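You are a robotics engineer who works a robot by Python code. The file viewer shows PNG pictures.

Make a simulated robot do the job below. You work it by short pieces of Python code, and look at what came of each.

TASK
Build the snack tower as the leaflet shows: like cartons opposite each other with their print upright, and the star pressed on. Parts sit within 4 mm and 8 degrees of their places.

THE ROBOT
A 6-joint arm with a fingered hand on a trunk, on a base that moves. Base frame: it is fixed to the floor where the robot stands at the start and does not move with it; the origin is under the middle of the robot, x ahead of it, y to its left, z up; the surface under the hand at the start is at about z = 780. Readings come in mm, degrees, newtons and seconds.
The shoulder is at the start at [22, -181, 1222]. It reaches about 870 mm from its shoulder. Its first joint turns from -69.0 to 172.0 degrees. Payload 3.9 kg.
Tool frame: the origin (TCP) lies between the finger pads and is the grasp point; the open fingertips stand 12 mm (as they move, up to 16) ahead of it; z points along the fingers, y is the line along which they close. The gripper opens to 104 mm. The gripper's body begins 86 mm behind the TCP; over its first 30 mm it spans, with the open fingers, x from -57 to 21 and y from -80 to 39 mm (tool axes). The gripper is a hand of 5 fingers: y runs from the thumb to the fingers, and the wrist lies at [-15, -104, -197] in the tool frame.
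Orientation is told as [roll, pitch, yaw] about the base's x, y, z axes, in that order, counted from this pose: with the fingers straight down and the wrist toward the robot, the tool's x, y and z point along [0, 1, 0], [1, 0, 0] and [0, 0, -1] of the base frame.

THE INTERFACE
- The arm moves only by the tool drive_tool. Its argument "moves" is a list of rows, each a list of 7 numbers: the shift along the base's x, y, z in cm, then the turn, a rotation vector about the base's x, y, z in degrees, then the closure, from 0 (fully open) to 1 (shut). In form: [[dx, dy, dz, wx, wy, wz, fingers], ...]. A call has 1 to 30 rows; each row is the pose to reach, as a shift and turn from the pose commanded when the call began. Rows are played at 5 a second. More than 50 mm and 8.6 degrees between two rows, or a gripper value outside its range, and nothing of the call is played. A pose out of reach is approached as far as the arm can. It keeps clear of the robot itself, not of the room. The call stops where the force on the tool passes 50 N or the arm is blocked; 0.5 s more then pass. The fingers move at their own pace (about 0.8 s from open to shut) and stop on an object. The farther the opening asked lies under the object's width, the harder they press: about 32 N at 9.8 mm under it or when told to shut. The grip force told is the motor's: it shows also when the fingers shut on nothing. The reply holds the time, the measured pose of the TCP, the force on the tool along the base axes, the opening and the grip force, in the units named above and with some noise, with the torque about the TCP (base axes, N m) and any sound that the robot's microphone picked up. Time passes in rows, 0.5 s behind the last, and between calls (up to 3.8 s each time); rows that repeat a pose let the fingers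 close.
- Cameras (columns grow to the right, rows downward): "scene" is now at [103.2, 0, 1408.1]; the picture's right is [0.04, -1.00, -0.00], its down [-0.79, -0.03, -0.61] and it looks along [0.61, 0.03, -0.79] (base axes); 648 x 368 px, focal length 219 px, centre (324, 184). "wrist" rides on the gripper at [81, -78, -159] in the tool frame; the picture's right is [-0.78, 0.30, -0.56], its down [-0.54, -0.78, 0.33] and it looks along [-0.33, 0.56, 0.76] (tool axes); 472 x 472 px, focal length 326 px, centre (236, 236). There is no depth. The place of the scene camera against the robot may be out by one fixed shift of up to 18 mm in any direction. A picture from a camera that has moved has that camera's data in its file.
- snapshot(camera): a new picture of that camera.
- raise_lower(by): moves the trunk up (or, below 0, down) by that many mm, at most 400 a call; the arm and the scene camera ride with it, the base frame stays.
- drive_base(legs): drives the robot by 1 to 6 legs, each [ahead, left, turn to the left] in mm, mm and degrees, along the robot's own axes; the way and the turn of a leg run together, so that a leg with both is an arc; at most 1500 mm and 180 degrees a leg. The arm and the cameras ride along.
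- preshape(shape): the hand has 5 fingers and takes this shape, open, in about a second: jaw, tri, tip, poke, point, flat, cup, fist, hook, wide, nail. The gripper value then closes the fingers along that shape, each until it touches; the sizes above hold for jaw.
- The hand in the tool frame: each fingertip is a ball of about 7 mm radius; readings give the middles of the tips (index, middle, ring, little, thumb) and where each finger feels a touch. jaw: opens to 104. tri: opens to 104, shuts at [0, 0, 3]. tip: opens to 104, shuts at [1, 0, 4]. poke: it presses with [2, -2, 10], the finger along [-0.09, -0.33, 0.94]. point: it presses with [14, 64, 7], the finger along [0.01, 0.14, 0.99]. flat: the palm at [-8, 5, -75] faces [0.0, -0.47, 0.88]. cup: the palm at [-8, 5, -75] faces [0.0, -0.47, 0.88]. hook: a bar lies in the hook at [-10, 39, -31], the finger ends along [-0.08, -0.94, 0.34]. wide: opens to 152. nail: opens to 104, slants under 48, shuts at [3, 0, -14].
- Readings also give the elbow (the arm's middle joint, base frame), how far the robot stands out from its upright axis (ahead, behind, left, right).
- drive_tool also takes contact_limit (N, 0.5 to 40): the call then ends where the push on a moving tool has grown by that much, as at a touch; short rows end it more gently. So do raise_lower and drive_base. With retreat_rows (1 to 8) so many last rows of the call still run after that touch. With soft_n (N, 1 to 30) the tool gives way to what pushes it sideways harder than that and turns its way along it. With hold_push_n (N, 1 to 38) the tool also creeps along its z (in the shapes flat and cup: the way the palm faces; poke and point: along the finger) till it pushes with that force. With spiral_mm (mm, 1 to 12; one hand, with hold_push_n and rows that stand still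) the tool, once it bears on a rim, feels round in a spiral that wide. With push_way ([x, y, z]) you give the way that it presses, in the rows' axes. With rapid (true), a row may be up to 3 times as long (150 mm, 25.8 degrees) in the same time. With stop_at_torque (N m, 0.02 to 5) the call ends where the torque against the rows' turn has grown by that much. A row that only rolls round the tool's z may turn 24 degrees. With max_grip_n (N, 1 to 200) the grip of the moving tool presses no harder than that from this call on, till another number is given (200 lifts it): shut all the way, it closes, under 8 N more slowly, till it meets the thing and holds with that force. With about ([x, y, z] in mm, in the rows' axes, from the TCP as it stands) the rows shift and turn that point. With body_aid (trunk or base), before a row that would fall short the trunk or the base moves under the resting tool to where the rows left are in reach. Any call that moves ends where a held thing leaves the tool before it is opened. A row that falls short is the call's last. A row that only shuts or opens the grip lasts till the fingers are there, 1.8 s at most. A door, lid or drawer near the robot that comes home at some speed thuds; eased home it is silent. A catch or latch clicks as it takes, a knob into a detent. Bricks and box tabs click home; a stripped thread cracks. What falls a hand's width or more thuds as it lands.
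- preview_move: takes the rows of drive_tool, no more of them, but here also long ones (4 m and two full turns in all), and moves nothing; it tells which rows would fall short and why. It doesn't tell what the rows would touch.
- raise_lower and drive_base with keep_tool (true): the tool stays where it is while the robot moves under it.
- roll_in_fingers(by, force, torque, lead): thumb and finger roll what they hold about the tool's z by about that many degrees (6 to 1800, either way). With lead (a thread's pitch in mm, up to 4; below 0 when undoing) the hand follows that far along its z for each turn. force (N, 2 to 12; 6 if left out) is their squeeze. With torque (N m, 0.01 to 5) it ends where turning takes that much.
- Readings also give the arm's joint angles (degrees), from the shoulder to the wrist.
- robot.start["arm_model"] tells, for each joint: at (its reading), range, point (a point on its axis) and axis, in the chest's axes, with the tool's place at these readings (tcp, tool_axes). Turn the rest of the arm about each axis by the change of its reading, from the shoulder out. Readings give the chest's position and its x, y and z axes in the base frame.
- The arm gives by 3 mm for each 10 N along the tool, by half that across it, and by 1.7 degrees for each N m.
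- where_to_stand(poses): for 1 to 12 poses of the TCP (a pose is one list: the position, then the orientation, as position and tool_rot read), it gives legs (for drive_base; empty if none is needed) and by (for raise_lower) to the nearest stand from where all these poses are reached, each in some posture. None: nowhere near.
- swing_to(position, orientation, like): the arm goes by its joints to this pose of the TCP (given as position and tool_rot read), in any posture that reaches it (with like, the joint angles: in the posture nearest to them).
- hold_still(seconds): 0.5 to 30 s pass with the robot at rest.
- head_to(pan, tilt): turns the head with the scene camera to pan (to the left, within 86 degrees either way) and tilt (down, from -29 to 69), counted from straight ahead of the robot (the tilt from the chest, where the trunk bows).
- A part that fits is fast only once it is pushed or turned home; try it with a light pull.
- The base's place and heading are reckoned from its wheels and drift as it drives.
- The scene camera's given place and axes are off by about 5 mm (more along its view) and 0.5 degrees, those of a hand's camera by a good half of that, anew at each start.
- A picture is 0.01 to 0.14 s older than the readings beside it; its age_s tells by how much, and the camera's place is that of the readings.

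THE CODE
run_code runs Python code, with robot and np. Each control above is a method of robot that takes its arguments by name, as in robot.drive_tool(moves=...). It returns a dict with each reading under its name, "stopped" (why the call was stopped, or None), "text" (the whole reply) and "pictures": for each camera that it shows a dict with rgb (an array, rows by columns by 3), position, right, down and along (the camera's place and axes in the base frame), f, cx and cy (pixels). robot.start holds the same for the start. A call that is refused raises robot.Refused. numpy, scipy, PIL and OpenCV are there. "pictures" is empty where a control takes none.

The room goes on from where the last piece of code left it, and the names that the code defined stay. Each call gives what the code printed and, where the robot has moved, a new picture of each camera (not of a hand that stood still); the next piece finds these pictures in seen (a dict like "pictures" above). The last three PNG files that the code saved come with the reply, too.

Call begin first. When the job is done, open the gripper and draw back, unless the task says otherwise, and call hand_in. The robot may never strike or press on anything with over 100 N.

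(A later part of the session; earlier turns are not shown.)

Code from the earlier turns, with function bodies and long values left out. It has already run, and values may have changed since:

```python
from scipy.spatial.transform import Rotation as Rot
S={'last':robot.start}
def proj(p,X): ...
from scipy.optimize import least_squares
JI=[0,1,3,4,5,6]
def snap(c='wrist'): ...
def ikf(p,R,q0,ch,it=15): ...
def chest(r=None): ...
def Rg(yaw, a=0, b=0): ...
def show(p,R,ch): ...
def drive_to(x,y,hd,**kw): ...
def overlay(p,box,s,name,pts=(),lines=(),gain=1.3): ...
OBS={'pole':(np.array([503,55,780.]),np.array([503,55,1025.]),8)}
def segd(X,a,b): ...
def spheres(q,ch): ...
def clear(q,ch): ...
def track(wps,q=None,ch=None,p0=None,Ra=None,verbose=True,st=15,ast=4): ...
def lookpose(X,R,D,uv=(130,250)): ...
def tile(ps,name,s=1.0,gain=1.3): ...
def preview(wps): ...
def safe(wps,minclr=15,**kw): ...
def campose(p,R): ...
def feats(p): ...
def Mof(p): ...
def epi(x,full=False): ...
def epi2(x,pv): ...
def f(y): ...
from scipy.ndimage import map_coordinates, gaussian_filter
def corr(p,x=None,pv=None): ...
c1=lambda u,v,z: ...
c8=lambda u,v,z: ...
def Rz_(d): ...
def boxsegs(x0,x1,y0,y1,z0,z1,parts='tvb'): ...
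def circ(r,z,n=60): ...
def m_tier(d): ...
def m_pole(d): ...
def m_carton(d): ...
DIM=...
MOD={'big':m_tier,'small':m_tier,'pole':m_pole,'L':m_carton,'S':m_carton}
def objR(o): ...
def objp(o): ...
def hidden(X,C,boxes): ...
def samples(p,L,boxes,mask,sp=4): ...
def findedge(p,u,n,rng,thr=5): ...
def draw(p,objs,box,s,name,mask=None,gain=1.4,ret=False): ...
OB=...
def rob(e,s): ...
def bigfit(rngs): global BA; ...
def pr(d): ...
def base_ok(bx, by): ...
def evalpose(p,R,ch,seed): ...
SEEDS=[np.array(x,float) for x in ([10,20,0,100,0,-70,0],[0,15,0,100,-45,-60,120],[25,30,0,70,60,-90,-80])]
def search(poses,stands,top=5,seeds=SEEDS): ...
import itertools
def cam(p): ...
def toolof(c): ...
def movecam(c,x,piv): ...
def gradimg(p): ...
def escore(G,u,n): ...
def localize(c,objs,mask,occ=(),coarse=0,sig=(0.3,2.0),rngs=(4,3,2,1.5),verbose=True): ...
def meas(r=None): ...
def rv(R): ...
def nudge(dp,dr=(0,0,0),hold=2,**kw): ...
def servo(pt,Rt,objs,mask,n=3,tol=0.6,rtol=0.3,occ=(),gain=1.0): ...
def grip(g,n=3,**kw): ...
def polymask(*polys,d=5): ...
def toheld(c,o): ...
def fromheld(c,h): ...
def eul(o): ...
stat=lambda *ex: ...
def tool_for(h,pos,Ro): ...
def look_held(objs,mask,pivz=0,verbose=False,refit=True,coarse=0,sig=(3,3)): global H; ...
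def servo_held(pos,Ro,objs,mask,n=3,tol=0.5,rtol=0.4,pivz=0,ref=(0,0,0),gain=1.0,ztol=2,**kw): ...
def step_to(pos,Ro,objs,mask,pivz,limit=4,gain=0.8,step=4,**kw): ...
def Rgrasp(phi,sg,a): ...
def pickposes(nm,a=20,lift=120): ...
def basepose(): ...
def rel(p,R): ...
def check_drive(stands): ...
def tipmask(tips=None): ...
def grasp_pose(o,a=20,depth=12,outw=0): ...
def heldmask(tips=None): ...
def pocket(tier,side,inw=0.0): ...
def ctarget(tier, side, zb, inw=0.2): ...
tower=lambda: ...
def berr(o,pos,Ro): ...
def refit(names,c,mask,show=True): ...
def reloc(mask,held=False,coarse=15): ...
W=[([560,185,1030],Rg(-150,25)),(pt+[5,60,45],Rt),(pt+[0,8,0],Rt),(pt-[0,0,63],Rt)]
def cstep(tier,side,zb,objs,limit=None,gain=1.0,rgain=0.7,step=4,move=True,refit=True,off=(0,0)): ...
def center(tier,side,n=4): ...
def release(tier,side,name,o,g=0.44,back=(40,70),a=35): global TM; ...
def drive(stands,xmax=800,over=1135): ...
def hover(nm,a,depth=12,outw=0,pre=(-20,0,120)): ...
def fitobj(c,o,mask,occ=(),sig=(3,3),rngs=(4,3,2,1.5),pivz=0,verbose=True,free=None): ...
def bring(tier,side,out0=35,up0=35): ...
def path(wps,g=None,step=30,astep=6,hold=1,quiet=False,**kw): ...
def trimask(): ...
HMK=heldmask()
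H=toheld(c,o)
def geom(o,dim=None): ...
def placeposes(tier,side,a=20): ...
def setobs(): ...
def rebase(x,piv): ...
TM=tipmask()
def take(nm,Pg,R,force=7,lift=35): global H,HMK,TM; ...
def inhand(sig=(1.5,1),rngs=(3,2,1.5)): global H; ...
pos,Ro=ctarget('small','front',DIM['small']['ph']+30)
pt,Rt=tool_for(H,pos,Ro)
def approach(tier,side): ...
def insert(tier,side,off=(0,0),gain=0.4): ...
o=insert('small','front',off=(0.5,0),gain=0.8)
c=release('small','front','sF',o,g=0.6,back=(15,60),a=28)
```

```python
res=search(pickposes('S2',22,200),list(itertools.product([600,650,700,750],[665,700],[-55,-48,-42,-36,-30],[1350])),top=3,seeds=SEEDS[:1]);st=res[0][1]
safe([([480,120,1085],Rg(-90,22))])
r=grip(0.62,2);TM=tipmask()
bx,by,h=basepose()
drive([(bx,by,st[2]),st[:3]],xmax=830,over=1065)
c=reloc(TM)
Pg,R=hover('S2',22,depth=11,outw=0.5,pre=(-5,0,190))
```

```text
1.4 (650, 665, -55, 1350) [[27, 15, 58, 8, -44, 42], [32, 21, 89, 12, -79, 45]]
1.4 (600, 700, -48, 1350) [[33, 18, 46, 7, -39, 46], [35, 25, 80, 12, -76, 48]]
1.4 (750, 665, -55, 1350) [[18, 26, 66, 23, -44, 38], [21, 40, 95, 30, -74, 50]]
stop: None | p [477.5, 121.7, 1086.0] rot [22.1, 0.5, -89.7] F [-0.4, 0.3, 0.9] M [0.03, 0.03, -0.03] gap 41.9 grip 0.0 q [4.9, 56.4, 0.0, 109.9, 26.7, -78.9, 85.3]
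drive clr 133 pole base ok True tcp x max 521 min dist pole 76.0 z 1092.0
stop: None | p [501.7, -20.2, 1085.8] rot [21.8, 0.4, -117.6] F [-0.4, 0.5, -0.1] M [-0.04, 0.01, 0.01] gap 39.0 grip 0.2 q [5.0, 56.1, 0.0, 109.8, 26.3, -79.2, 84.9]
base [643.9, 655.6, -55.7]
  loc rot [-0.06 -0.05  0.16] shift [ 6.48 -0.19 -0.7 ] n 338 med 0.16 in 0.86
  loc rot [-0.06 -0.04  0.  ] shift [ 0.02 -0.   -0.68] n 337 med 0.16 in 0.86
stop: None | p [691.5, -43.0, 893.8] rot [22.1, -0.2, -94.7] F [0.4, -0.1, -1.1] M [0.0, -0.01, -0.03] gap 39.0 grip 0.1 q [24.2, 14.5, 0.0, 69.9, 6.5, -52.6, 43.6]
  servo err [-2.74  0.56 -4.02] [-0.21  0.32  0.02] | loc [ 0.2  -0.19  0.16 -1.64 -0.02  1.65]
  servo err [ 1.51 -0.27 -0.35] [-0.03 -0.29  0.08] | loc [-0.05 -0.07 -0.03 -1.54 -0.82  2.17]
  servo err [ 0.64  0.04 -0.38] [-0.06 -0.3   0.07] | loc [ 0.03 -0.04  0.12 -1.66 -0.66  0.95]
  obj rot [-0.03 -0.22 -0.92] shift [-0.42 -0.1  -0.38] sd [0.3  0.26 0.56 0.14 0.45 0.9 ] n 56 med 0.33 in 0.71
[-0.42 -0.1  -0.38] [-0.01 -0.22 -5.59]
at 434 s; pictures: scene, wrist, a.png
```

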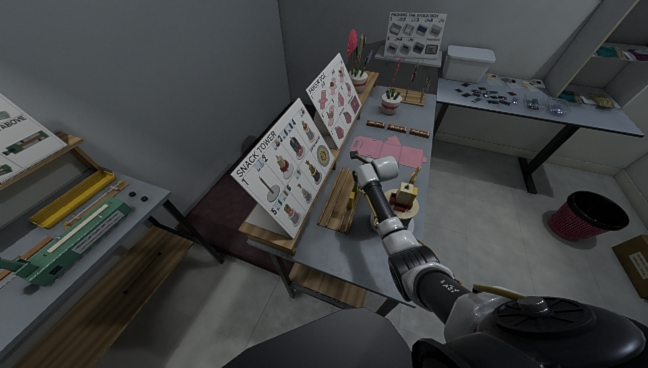

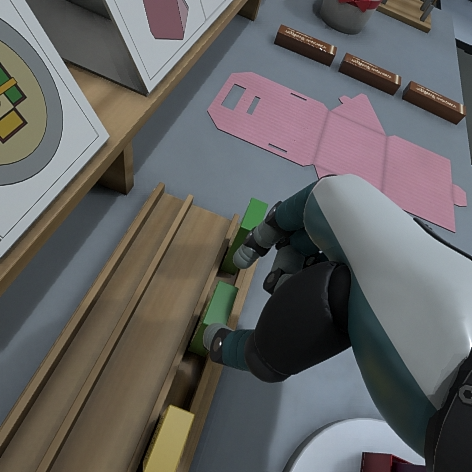

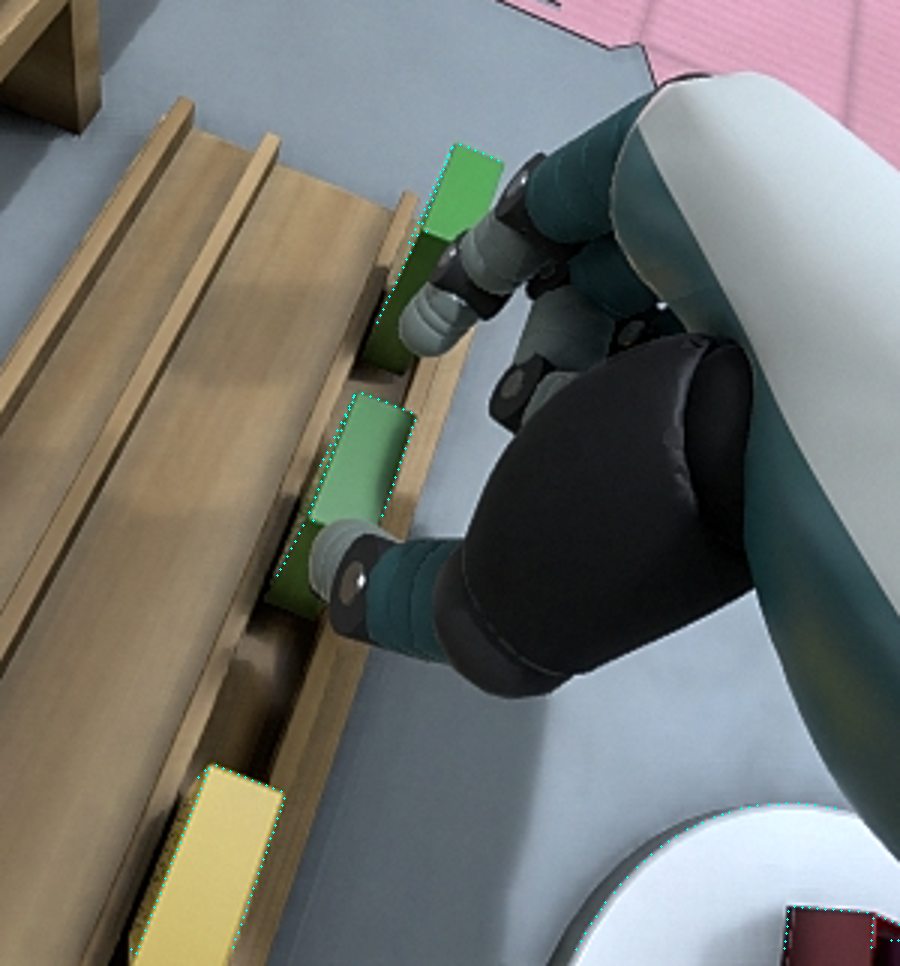

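```python
q=np.array(S['last']['joint angles']);ch=chest();print('now',clear(q,ch))
for nm in ('S2','S1','S3'):
  for a in (22,15,10,5):
    Pg_,R_=grasp_pose(OB[nm],a,11,0.5);qq,e,s=ikf(Pg_,R_,q,ch,40);L=spheres(qq,ch)
    d={k:(segd(L[:,:3],a_,b_)-L[:,3]-rr) for k,(a_,b_,rr) in OBS.items()}
    print(nm,a,round(e,1),{k:(round(v.min()),int(v.argmin())) for k,v in d.items()},np.round(qq[JI]))
```

```text
now (np.float64(32.33070600937543), 'top')
S2 22 0.0 {'pole': (26, 16), 'tower': (52, 18), 'top': (12, 16)} [ 25.  14.  62.   7. -46.  42.]
S2 15 0.0 {'pole': (50, 16), 'tower': (66, 21), 'top': (36, 16)} [ 27.  12.  60.  -1. -50.  43.]
S2 10 0.2 {'pole': (68, 16), 'tower': (75, 22), 'top': (51, 18)} [ 29.  10.  57.  -7. -52.  43.]
S2 5 0.0 {'pole': (85, 16), 'tower': (84, 22), 'top': (65, 18)} [ 31.   9.  54. -13. -54.  43.]
S1 22 0.0 {'pole': (62, 18), 'tower': (36, 22), 'top': (32, 18)} [ 11.  10.  83.   0. -53.  49.]
S1 15 0.0 {'pole': (77, 18), 'tower': (50, 22), 'top': (46, 21)} [ 14.   8.  81.  -7. -57.  47.]
S1 10 0.0 {'pole': (88, 21), 'tower': (59, 22), 'top': (56, 21)} [ 16.   6.  79. -12. -60.  46.]
S1 5 0.0 {'pole': (98, 22), 'tower': (69, 22), 'top': (66, 22)} [ 17.   4.  76. -17. -62.  45.]
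S3 22 7.1 {'pole': (47, 16), 'tower': (78, 18), 'top': (31, 16)} [ 57.  16.   7.  16. -23.  24.]
S3 15 10.3 {'pole': (75, 16), 'tower': (107, 18), 'top': (62, 16)} [ 61.  14.   2.   1. -22.  33.]
S3 10 13.8 {'pole': (207, 7), 'tower': (268, 15), 'top': (207, 16)} [ 74.  12.   2. -14.  -9.  42.]
S3 5 34.3 {'pole': (88, 16), 'tower': (108, 18), 'top': (74, 16)} [ 43.  11.  36.  -4. -45.  34.]
at 434 s; pictures: none, as the robot has not moved
```

```python
Pg,R=grasp_pose(OB['S2'],15,11,0.5)
safe([(Pg+[0,0,34],R)],step=10)
c=servo(Pg+[0,0,30],R,stat(),TM,n=2,tol=0.9,rtol=0.7)
take('S2',Pg,R,force=6)
```

```text
stop: None | p [688.5, -43.3, 894.5] rot [14.8, -0.1, -94.7] F [-0.1, 0.1, 0.1] M [0.0, 0.05, 0.0] gap 39.0 grip 0.0 q [26.7, 12.3, 0.0, 67.8, -1.0, -56.9, 42.5]
  servo err [-0.32  0.02 -4.48] [-0.1  -0.11  0.07] | loc [-0.04 -0.11  0.04 -1.6  -0.35  2.04]
  servo err [ 0.49 -0.29 -0.41] [-0.12 -0.1   0.09] | loc [-0.08 -0.03 -0.07 -1.09 -1.17  2.62]
  servo err [ 0.84  1.33 -1.92] [-0.24  0.06  0.02] | loc [ 0.02 -0.2   0.01 -1.11  0.15  2.94]
  servo err [-0.29  0.23 -0.7 ] [0.3 0.1 0.1] | loc [ 0.01 -0.01 -0.05 -1.16 -1.46  2.  ]
gap 28.6 5.6 [[-0.1, 16.6, 4.1], None, None, None, [0.0, -15.9, 4.0]] [-0.13, 0.15, 0.04]
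  loc rot [ 0.17 -0.17  0.01] shift [-1.27 -1.47  2.13] n 210 med 0.24 in 0.71
  obj rot [ 0.1   0.25 -0.67] shift [ 0.05 -1.46  0.57] sd [0.58 0.33 0.33 0.21 0.41 0.78] n 78 med 0.18 in 0.95
[689.5  -44.88 868.5 ] [ 0.07  0.26 -5.33] [ 3.54  1.18 -6.73]
weight [0.25, -0.03, -0.14]
  obj rot [ 0.73 -0.14  0.48] shift [-0.15  0.31  0.34] sd [0.22 0.15 0.29 0.17 0.31 0.71] n 107 med 0.17 in 0.94
in hand [ 3.44  1.05 -7.1 ] [ 0.65  0.41 -4.87]
at 442 s; pictures: scene, wrist, a.png
```

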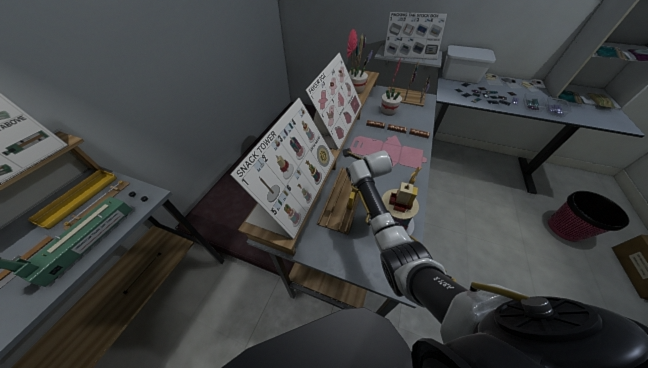

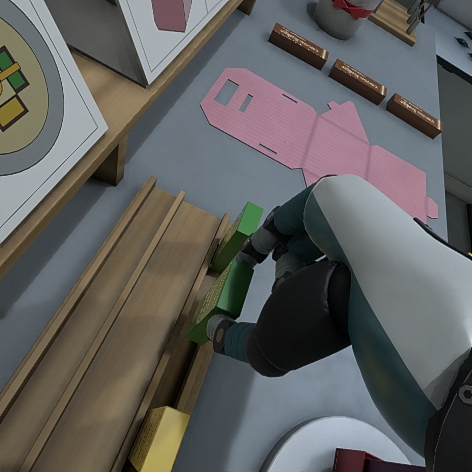

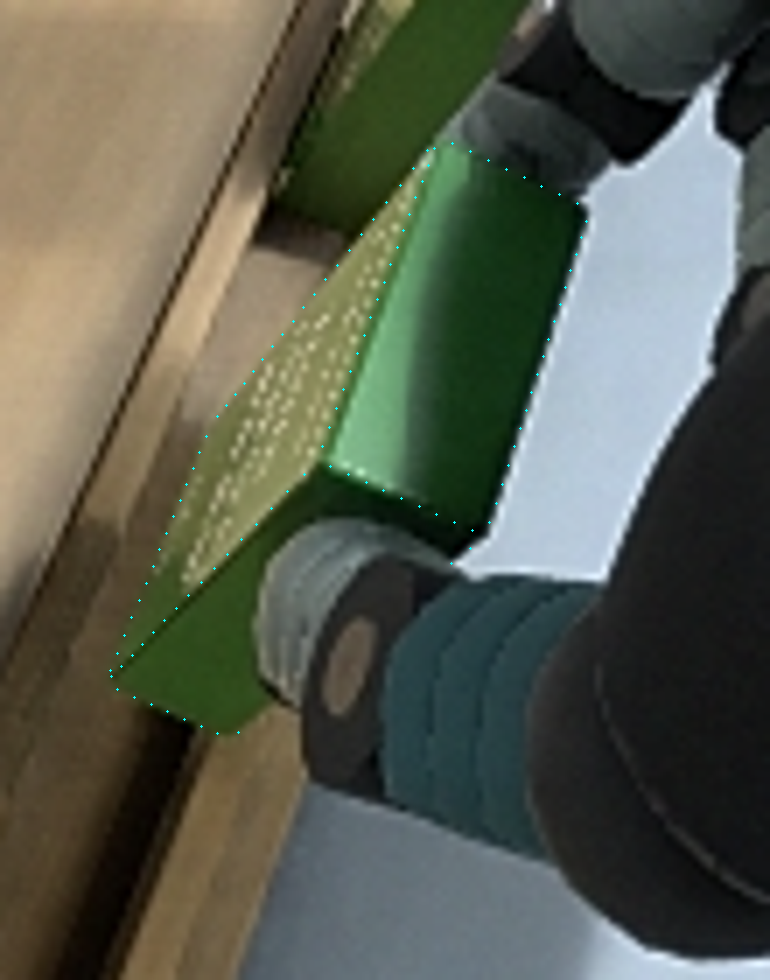

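```python
res=search(placeposes('small','left',15),list(itertools.product([820,860,900],[780,810,840],[-80,-75,-70,-62],[1350])),top=3,seeds=SEEDS[1:2]);st=res[0][1]
safe([(np.r_[S['p'][:2]+[5,0],1000],S['R']),([700,0,1115],Rg(-105,17))],step=22)
bx,by,h=basepose()
drive([(bx,by,st[2]),st[:3]],xmax=830,over=1100)
inhand()
c=reloc(HMK,True)
pos,Ro=ctarget('small','left',DIM['small']['ph']+30);pt,Rt=tool_for(H,pos,Ro)
W=[([580,170,1085],Rg(-150,17)),(pt+[5,45,25],Rt),(pt+[0,9,0],Rt),(pt-[0,0,53],Rt)];track(W);print(preview(W))
```

```text
20.6 (900, 810, -62, 1350) [[39, 35, 46, -13, -84, 106], [41, 38, 55, -11, -94, 101]]
19.5 (900, 780, -70, 1350) [[41, 26, 49, -20, -86, 104], [44, 28, 58, -19, -95, 98]]
18.9 (820, 780, -75, 1350) [[47, 12, 44, -31, -87, 107], [50, 13, 53, -31, -96, 100]]
stop: None | p [701.1, -0.4, 1116.4] rot [16.8, -0.1, -105.0] F [0.0, 0.2, 0.0] M [-0.02, 0.02, -0.01] gap 29.8 grip 6.1 q [35.3, 9.3, 0.0, 98.7, -8.8, -97.1, 48.1]
drive clr 170 pole base ok True tcp x max 887 min dist pole 125.0 z 1121.0
Traceback (most recent call last):
  File "code101", line 5, in <module>
    drive([(bx,by,st[2]),st[:3]],xmax=830,over=1100)
    ~~~~~^^^^^^^^^^^^^^^^^^^^^^^^^^^^^^^^^^^^^^^^^^^
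  File "code75", line 10, in drive
    assert ok and cl[0]>20 and xm<xmax and (dp>100 or T[0,2]>over)
           ^^^^^^^^^^^^^^^^^^^^^^^^^^^^^^^^^^^^^^^^^^^^^^^^^^^^^^^
AssertionError
at 445 s; pictures: scene, wrist
```

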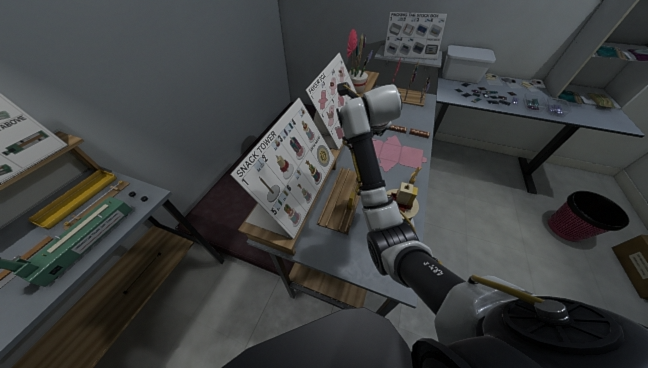

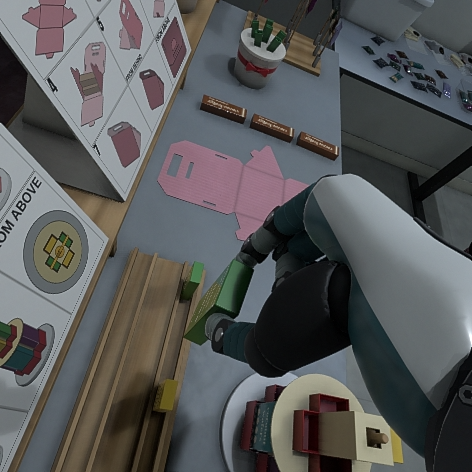

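```python
bx,by,h=basepose()
drive([(bx,by,-72),(870,790,-72)],xmax=830,over=1100)
inhand()
c=reloc(HMK,True)
pos,Ro=ctarget('small','left',DIM['small']['ph']+30);pt,Rt=tool_for(H,pos,Ro)
W=[([600,160,1090],Rg(-145,17)),(pt+[5,45,20],Rt),(pt+[0,9,0],Rt),(pt-[0,0,53],Rt)];track(W);print(preview(W))
```

```text
drive clr 157 pole base ok True tcp x max 743 min dist pole 44.0 z 1121.0
stop: None | p [741.1, 143.9, 1117.1] rot [16.8, -0.2, -121.4] F [-0.5, 0.3, -0.1] M [0.02, -0.01, -0.03] gap 27.4 grip 6.2 q [35.3, 9.2, 0.0, 98.7, -8.9, -97.1, 48.0]
base [872.7, 793.4, -72.2]
  obj rot [ 1.44 -1.09 -0.24] shift [-0.32 -0.58 -0.67] sd [0.16 0.18 0.26 0.26 0.2  0.65] n 119 med 0.14 in 0.81
in hand [ 3.23  2.09 -6.45] [  2.73  -1.5  -31.94]
  loc rot [0.   0.03 0.53] shift [2.28 1.73 0.58] n 83 med 0.16 in 0.81
  loc rot [-0.01  0.02  0.  ] shift [-0.03  0.01  0.53] n 82 med 0.16 in 0.82
  trk [ 600.  160. 1090.] [ 26.  27. 100.  -3. -98.  72.] err 0.0 margin 17.1 sv 79.4 clr 188 pole
  trk [ 532.  140. 1061.] [  39.   22.   69.  -25. -102.   98.] err 0.0 margin 13.0 sv 79.4 clr 141 pole
  trk [ 527.  104. 1041.] [ 45.  21.  54. -27. -93. 100.] err 0.0 margin 13.0 sv 72.7 clr 104 pole
  trk [527.  95. 988.] [ 46.  19.  42. -29. -84. 106.] err 0.0 margin 13.0 sv 57.8 clr 58 top
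every row is in reach
fingertips at the last pose, as now bent (base frame): [[504.0, 97.0, 984.0], [532.0, 119.0, 1041.0], [537.0, 136.0, 1042.0], [538.0, 149.0, 1045.0], [547.0, 93.0, 983.0]]
at 448 s; pictures: scene, wrist, a.png
```

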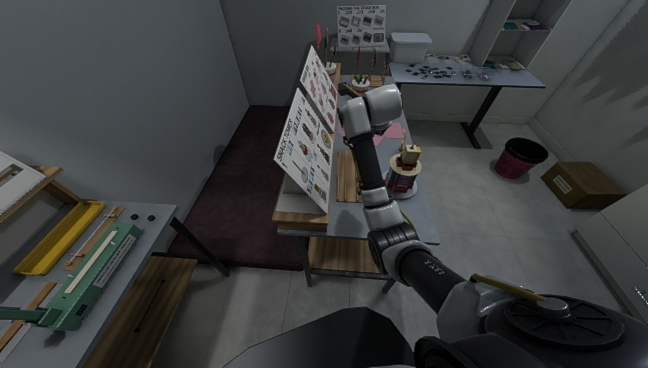

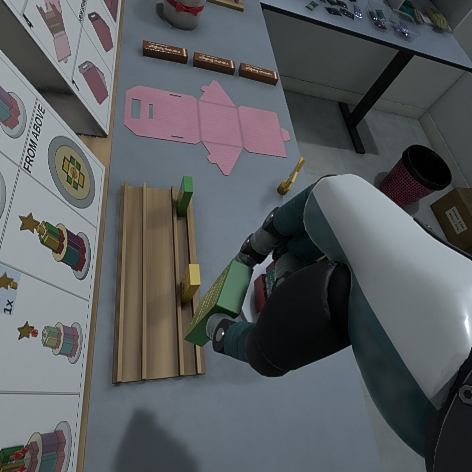

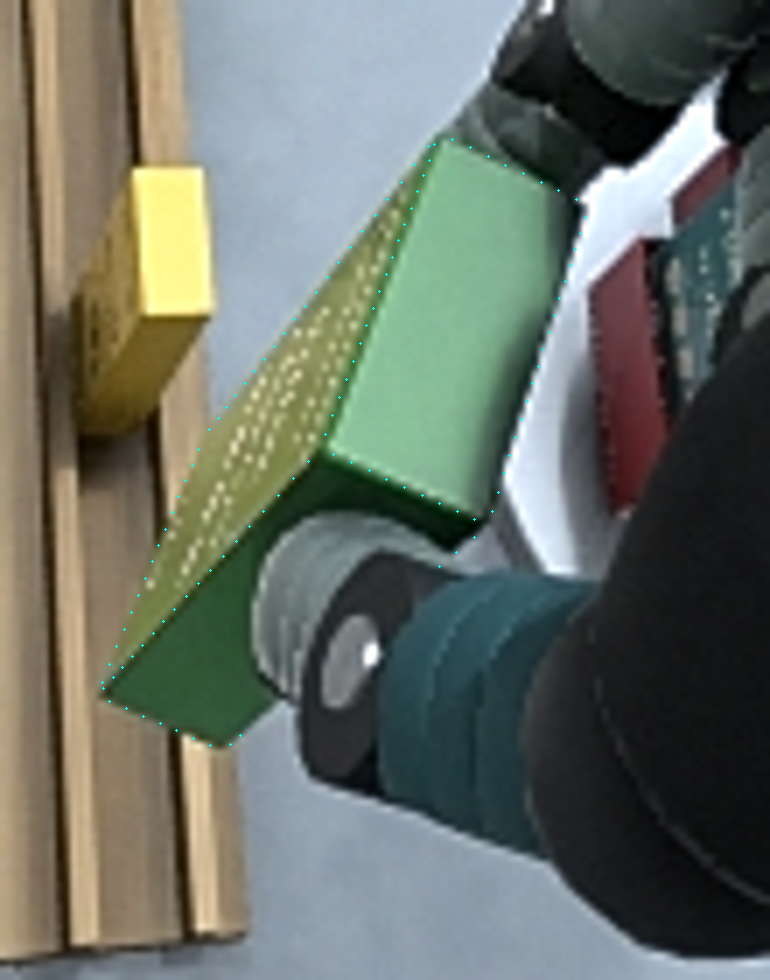

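```python
safe(W[:2],step=20)
inhand();c=reloc(HMK,True,coarse=9)
refit(['small'],c,HMK) if False else None
bring('small','left',out0=25,up0=10)
inhand(sig=(1,.7),rngs=(2,1.5))
```

```text
stop: None | p [531.3, 141.1, 1060.1] rot [15.4, -2.6, 175.2] F [0.3, 0.1, 0.4] M [-0.05, -0.02, 0.0] gap 25.9 grip 5.7 q [38.1, 21.7, 0.0, 71.1, -25.6, -102.8, 97.3]
  obj rot [1.04 1.76 1.76] shift [0.66 0.39 0.21] sd [0.14 0.18 0.27 0.32 0.18 0.68] n 114 med 0.1 in 0.84
in hand [ 3.04  1.08 -6.76] [ -1.55   0.72 -93.65]
  loc rot [-0.08 -0.09  0.08] shift [ 0.34 -2.44 -0.8 ] n 476 med 0.26 in 0.74
  loc rot [-0.08 -0.08  0.02] shift [-0.01 -0.   -0.79] n 476 med 0.26 in 0.74
stop: None | p [525.7, 107.6, 1039.2] rot [15.8, -0.9, 173.1] F [-0.7, 0.3, -0.2] M [0.0, 0.0, 0.03] gap 27.2 grip 6.2 q [44.8, 20.8, 0.0, 56.0, -25.8, -95.1, 102.0]
  loc rot [-0.16 -0.01 -0.03] shift [-0.94  1.28 -0.63] n 393 med 0.22 in 0.8
tier moved [ 0.16 -0.11  0.07] 0.15945045856272166
  obj rot [-0.5  -0.58 -1.15] shift [ 0.02 -0.45  0.21] sd [0.14 0.19 0.3  0.24 0.15 0.55] n 116 med 0.22 in 0.77
in hand [ 3.44  1.15 -6.86] [  0.93  -0.06 -96.67]
at 453 s; pictures: scene, wrist, a.png
```

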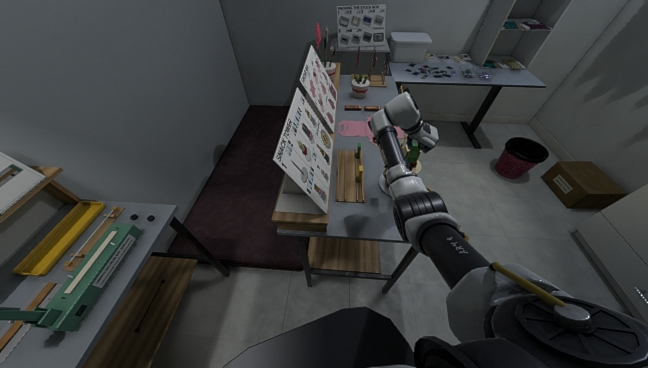

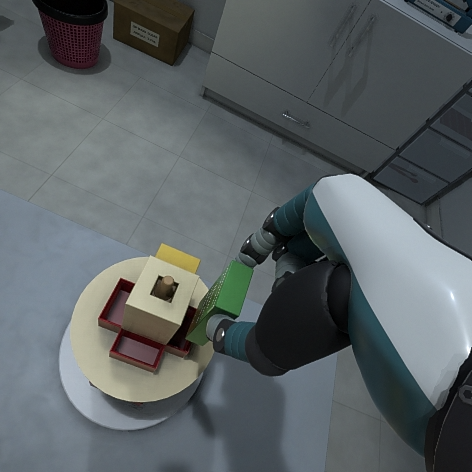

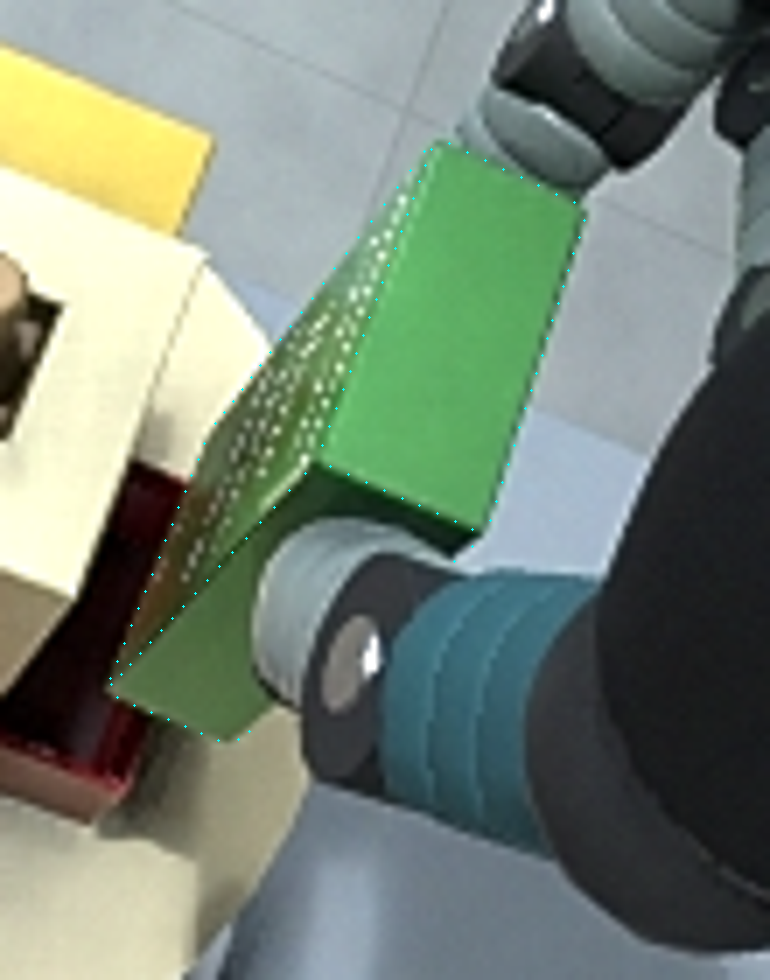

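```python
def chroma(c,col):
    f=gaussian_filter(c['rgb'].astype(np.float32),(0.6,0.6,0));R,G,B=f[...,0],f[...,1],f[...,2];s=R+G+B+25
    v=np.clip((G-np.maximum(R,B))/s,0,0.08)*1200 if col=='green' else np.clip((np.minimum(R,G)-B)/s-0.09,0,0.12)*800
    o=dict(c);o['sm']=np.repeat(v[...,None],3,2)/1.7;return o
def fitcart(c,o,col,occ=(),sig=(1,0.6),rngs=(3,2,1.5),verbose=False):
    c['sm']=gaussian_filter(c['rgb'].astype(np.float32),(0.5,0.5,0));cc=chroma(c,col)
    R=objR(o);t=objp(o);piv=t+R@[0,0,-11];sg=np.array([sig[0]]*3+[sig[1]]*3,float)
    def mk(x):
        Rm=Rot.from_rotvec(np.radians(x[:3])).as_matrix();q=piv+Rm@(t-piv)+x[3:]
        return dict(m=o['m'],x=q[0],y=q[1],z=q[2],yaw=0,R0=Rm@R)
    x=np.zeros(6);ob=sum([geom(a)[1] for a in occ],[]);L0=MOD[o['m']](DIM[o['m']])[0]
    for rng in rngs:
        L,B=geom(mk(x));I,T,u,n=samples(c,L,B+ob,HMK,sp=2)
        k=np.isin(I,[0,3,6,7,8,9]);I,T,u,n=I[k],T[k],u[k],n[k]
        m,ok,w=findedge(c,u,n,rng)
        if rng>1.6:
            m2,ok2,w2=findedge(cc,u,n,rng);k=(I==7);m[k],ok[k],w[k]=m2[k],ok2[k],w2[k]
        X=(L0[I,0]+(L0[I,1]-L0[I,0])*T[:,None])[ok];m=m[ok];n=n[ok];w=w[ok]
        def e(x):
            a=mk(x);return ((proj(c,X@a['R0'].T+objp(a))-m)*n).sum(1)*w
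        s=least_squares(lambda x:np.r_[0.4*rob(e(x),0.12*rng+0.1),x/sg],x);x=s.x
    if verbose: print('  [hand',x[:3].round(1),x[3:].round(1),'in',round(float((np.abs(e(x))<.5).mean()),2),']',end='')
    return mk(x)
def look_held(objs,mask,pivz=0,verbose=False,refit=True,coarse=0,sig=(3,3)):
    global H
    c=cam(snap());c,x,piv=localize(c,objs,mask,occ=[fromheld(c,H)],verbose=verbose,coarse=coarse)
    o=fromheld(c,H)
    if refit in('green','yellow'): o=fitcart(c,o,refit,occ=objs,verbose=True);H=toheld(c,o)
    elif refit: o=fitobj(c,o,mask,occ=objs,pivz=pivz,verbose=verbose,sig=sig);H=toheld(c,o)
    return c,o,x
def approach2(tier,side,col,off=(0.2,0),n=4):
    rim=DIM[tier]['ph']
    for zb,g in ((rim+20,0.75),(rim+11,0.8),(rim+5,0.7)):
        r=cstep(tier,side,zb,stat(),limit=2.5,gain=g,refit=col,off=off);assert not r['stopped']
    for i in range(n+1):
        c,o,e,er=cstep(tier,side,rim+4,stat(),move=False,refit=col,off=off)
        if (np.abs(e[:2]).max()<0.7 and np.abs(er).max()<1.2) or i==n:break
        r=cstep(tier,side,rim+4,stat(),limit=2.5,gain=0.7,refit=False,off=off)
    draw(c,stat()+[o],(150,250,270,380),7.5,'a.png',HMK,gain=1.3);return e
e=approach2('small','left','green')
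```

```text
[hand [0.4 0.  0.1] [ 0.2 -0.1  0.5] in 0.73 ]  bottom err (in,along,z) [ 9.35 -0.99 -8.12] rot [-0.92 -0.13  1.15] -> None F [-0.23, -0.18, -0.28]
  [hand [-1.2  0.1 -0.1] [ 0.2 -0.3  0.4] in 0.81 ]  bottom err (in,along,z) [  0.51   0.63 -10.14] rot [-0.28  1.4   0.23] -> None F [-0.16, 0.29, -0.23]
  [hand [ 0.6 -0.  -0.3] [0.1 0.1 0.3] in 0.89 ]  bottom err (in,along,z) [ 0.65  0.04 -5.45] rot [-0.23  0.21  0.58] -> None F [0.17, -0.2, -0.32]
  [hand [0.2 0.  0. ] [ 0.1 -0.   0.2] in 0.95 ]  bottom err (in,along,z) [ 0.66 -0.02 -1.8 ] rot [ 0.27 -0.56  0.1 ]
at 457 s; pictures: scene, wrist, a.png
```

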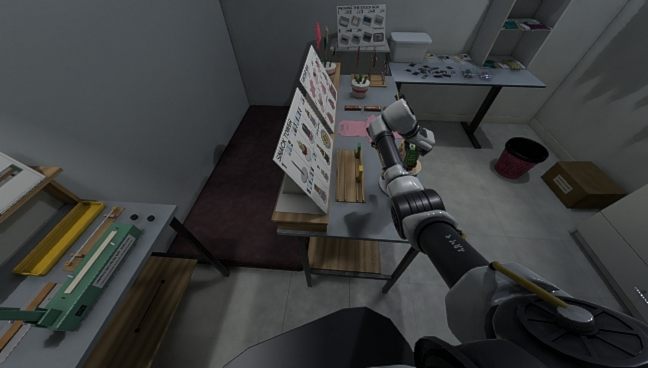

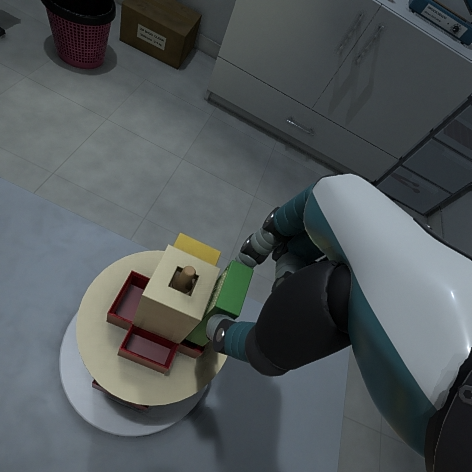

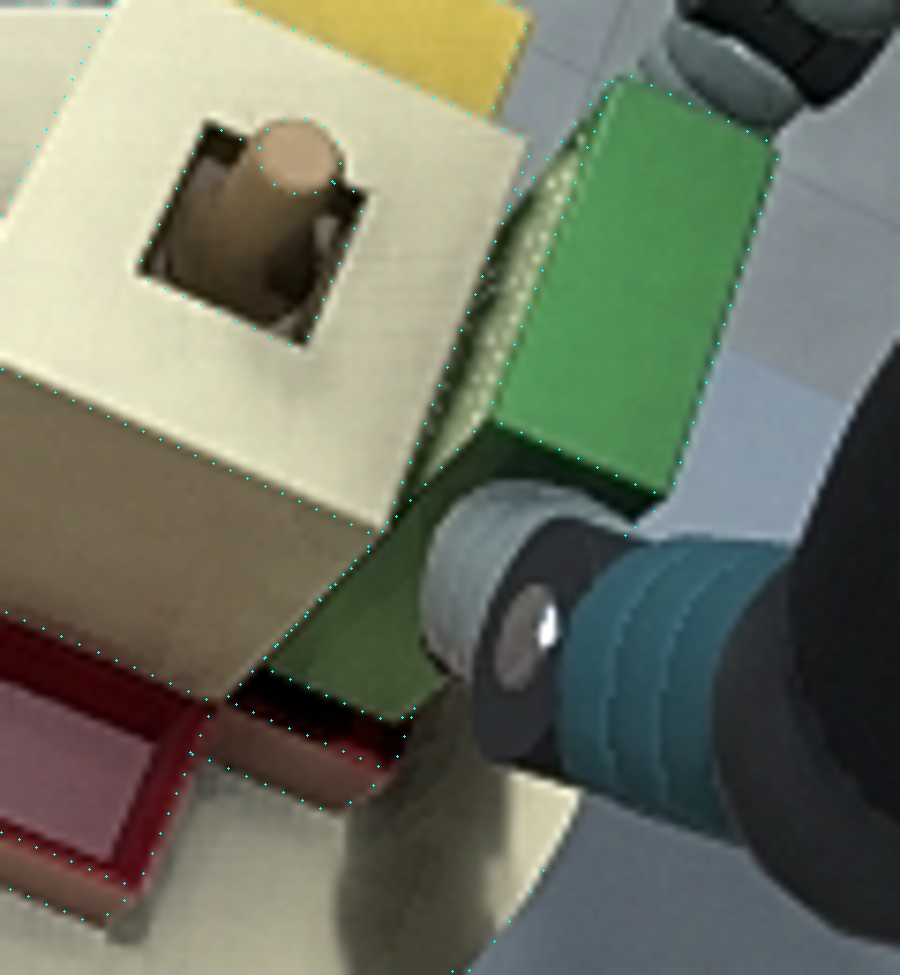

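```python
o=insert('small','left',off=(0.2,0.3),gain=0.7)
```

```text
bottom err (in,along,z) [  0.66   0.3  -11.79] rot [ 0.26 -0.56  0.08] -> None F [0.19, 0.14, -0.05]
  bottom err (in,along,z) [ -0.07  -0.26 -10.06] rot [ 0.32 -0.58  0.07] -> None F [0.12, 0.33, -0.5]
  bottom err (in,along,z) [  0.34  -0.05 -10.5 ] rot [ 0.44 -0.21  0.12] -> stopped in row 8: the force on the tool changed by as much as was asked; the commanded pose now lies on the row's line, as far along as the tool got F [-0.4, -0.3, 1.2]
  bottom err (in,along,z) [-0.39  0.11 -0.8 ] rot [ 0.44 -0.14 -0.05] 
top [524.81  95.22 996.3 ] rel 82.29950178910906
F [-0.22, 0.44, 1.24]
at 464 s; pictures: scene, wrist, a.png
```

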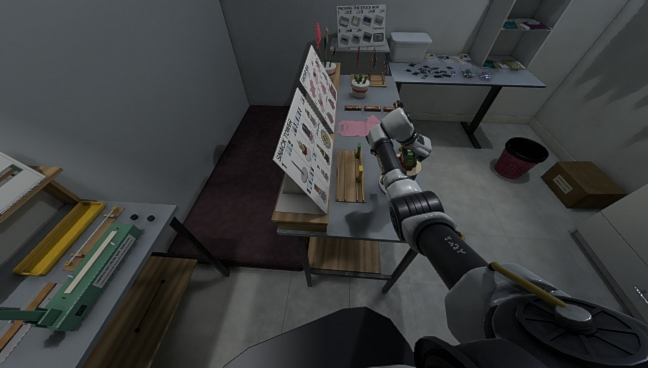

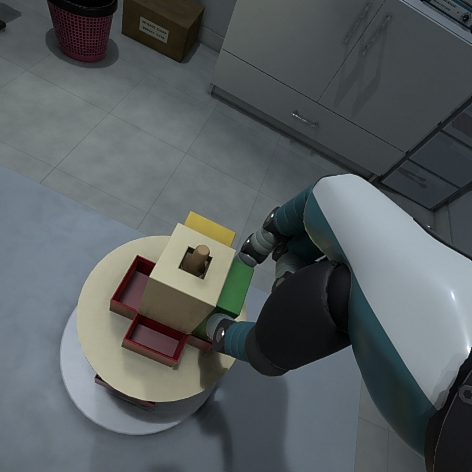

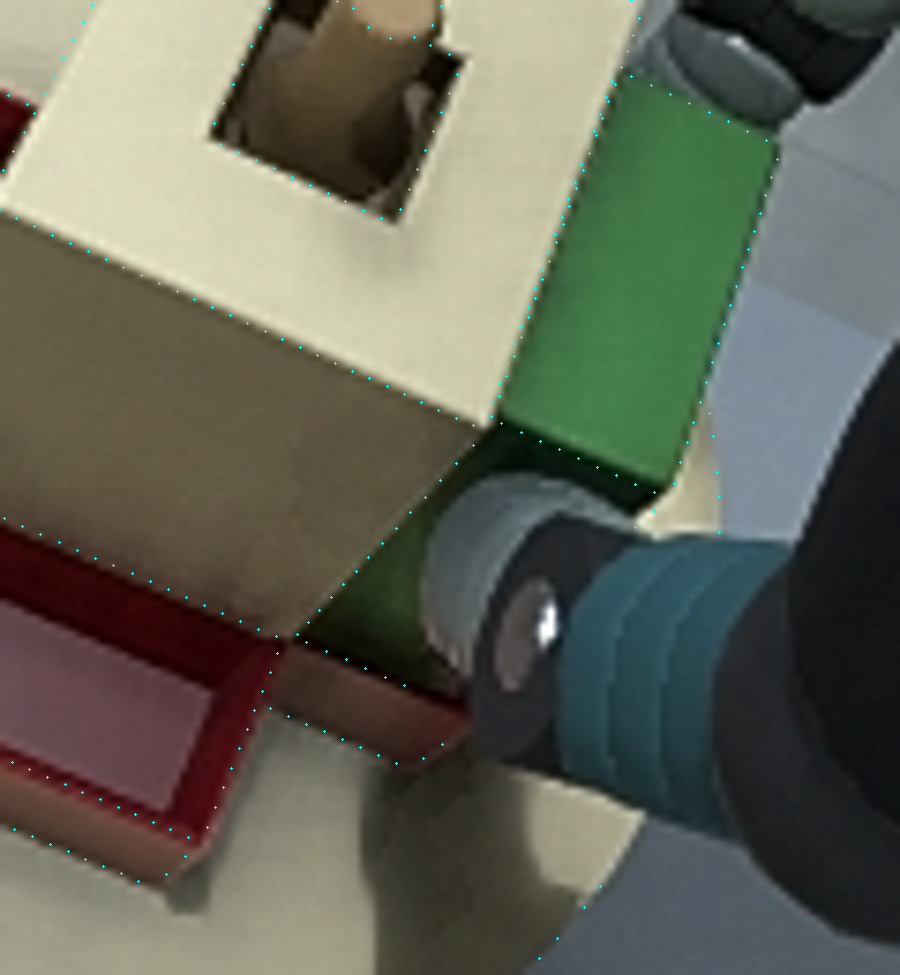

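```python
c=release('small','left','sL',o,g=0.6,back=(20,60),a=25);refit(['sF'],c,TM)
draw(c,stat(),(60,220,260,440),4.5,'a.png',TM,gain=1.3)
for a in (15,10):
    search(pickposes('S3',a,200),list(itertools.product([560,620,680,740],[660,680],[-48,-42,-36,-30,-24],[1350])),top=3,seeds=SEEDS[:1])
    search(pickposes('S3',a,140),list(itertools.product([0,60],[0,60,130,200,270],[10,20,30,40],[1350])),top=2,seeds=SEEDS[1:2])
```

```text
gap 41.1
stop: None | p [527.5, 117.1, 1048.1] rot [25.0, 0.4, 174.5] F [0.5, 0.0, 0.5] M [-0.01, 0.01, 0.01] gap 41.1 grip 0.1 q [35.4, 22.6, 0.0, 71.6, -22.9, -94.3, 106.1]
  loc rot [-0.05 -0.06  0.29] shift [-0.05  0.05 -1.07] n 373 med 0.26 in 0.76
small [521.88  68.63 914.14] [ 0.03 -0.1  -5.37] moved [0.11 0.   0.14]
sL [523.89  95.72 995.32] [  0.13  -0.17 -95.26] moved [-0.5  -0.32 -0.98]
sF [494.73  70.95 994.86] [ 0.23 -0.17 -5.43] moved [ 0.05  0.2  -0.21]
22.3 (620, 660, -36, 1350) [[24, 34, 47, 14, -41, 51], [21, 50, 82, 27, -73, 58]]
20.9 (680, 660, -42, 1350) [[27, 33, 46, 18, -40, 42], [24, 48, 81, 28, -73, 51]]
20.9 (560, 660, -30, 1350) [[24, 34, 46, 11, -41, 58], [20, 52, 82, 25, -74, 64]]
22.1 (740, 660, -42, 1350) [[22, 37, 49, 20, -42, 40], [16, 57, 83, 34, -71, 52]]
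19.7 (620, 660, -36, 1350) [[27, 32, 45, 8, -44, 51], [26, 47, 80, 21, -78, 53]]
18.9 (680, 660, -42, 1350) [[29, 31, 44, 11, -43, 43], [28, 45, 79, 22, -77, 47]]
at 467 s; pictures: scene, wrist, a.png
```

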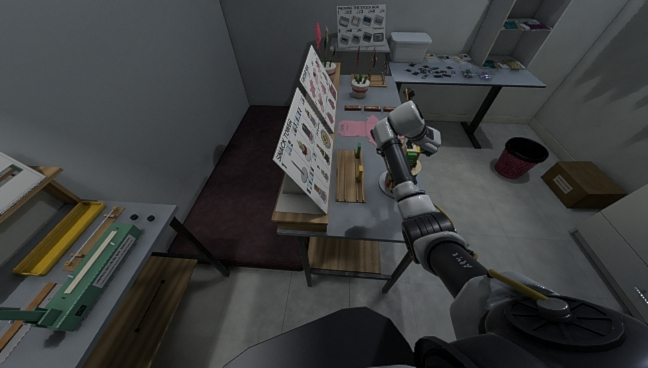

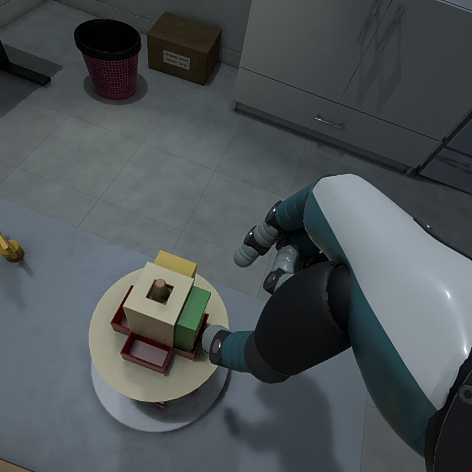

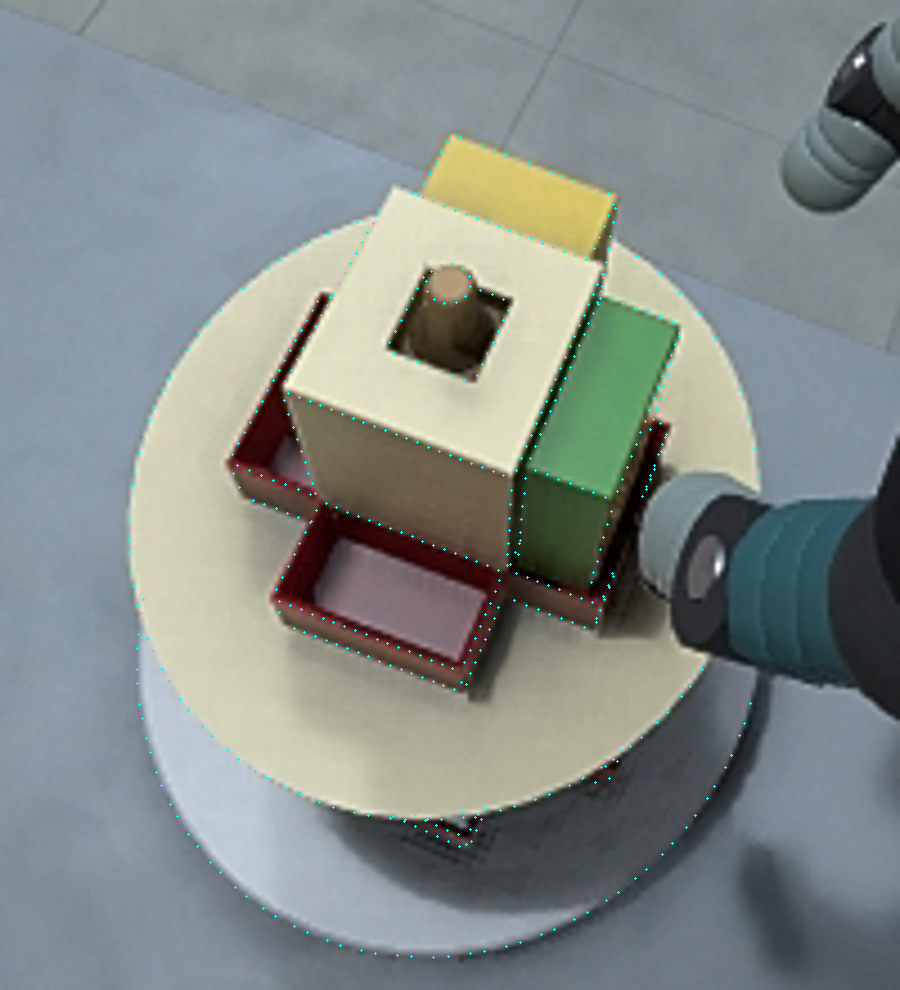

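```python
safe([([560,130,1085],Rg(-155,22)),([575,130,1090],Rg(-128,17))])
r=grip(0.62,2);TM=tipmask()
bx,by,h=basepose()
drive([(650,667,h),(650,667,-39)],xmax=830,over=1065)
c=reloc(TM)
Pg,R=hover('S3',15,depth=11,outw=0.5,pre=(-5,0,170))
print(clear(np.array(S['last']['joint angles']),chest()),clear(ikf(Pg,R,np.array(S['last']['joint angles']),chest())[0],chest()))
```

```text
stop: None | p [574.6, 128.9, 1091.7] rot [17.2, 0.6, -127.9] F [-0.4, -0.7, -0.2] M [0.0, 0.0, 0.01] gap 41.1 grip 0.1 q [26.4, 37.0, 0.0, 95.2, 15.5, -87.3, 59.4]
drive clr 136 top base ok True tcp x max 766 min dist pole 28.0 z 1096.0
stop: None | p [763.3, -51.5, 1091.3] rot [17.2, 0.6, -94.8] F [-0.2, 0.1, -0.6] M [0.01, -0.05, -0.01] gap 39.1 grip 0.0 q [26.3, 36.9, 0.0, 95.2, 15.4, -87.2, 59.5]
base [647.7, 664.4, -38.9]
  loc rot [ 0.03 -0.12 -0.46] shift [-5.23  2.03 -0.39] n 78 med 0.15 in 0.94
  loc rot [ 0.03 -0.12  0.  ] shift [ 0.01  0.   -0.4 ] n 78 med 0.14 in 0.94
stop: None | p [680.5, -122.9, 892.8] rot [15.1, -0.1, -95.1] F [-0.3, 0.3, 0.4] M [-0.02, -0.01, 0.02] gap 39.1 grip 0.1 q [23.0, 35.7, 0.0, 57.4, 16.4, -48.7, 49.5]
  servo err [ 0.56  0.32 -3.83] [-0.02  0.07  0.24] | loc [-0.05 -0.06  0.06  0.52 -1.54  1.47]
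  servo err [-0.47  0.5  -0.28] [-0.04  0.12 -0.37] | loc [-0.04 -0.06  0.1   0.66 -1.71  1.27]
  obj rot [ 0.03  0.05 -0.32] shift [ 0.01  0.   -0.06] sd [0.29 0.24 0.41 0.2  0.39 0.83] n 60 med 0.08 in 0.97
[ 0.01  0.   -0.06] [ 0.02  0.06 -5.19]
(np.float64(60.94781318830189), 'top') (np.float64(53.74859051434066), 'top')
at 479 s; pictures: scene, wrist, a.png
```

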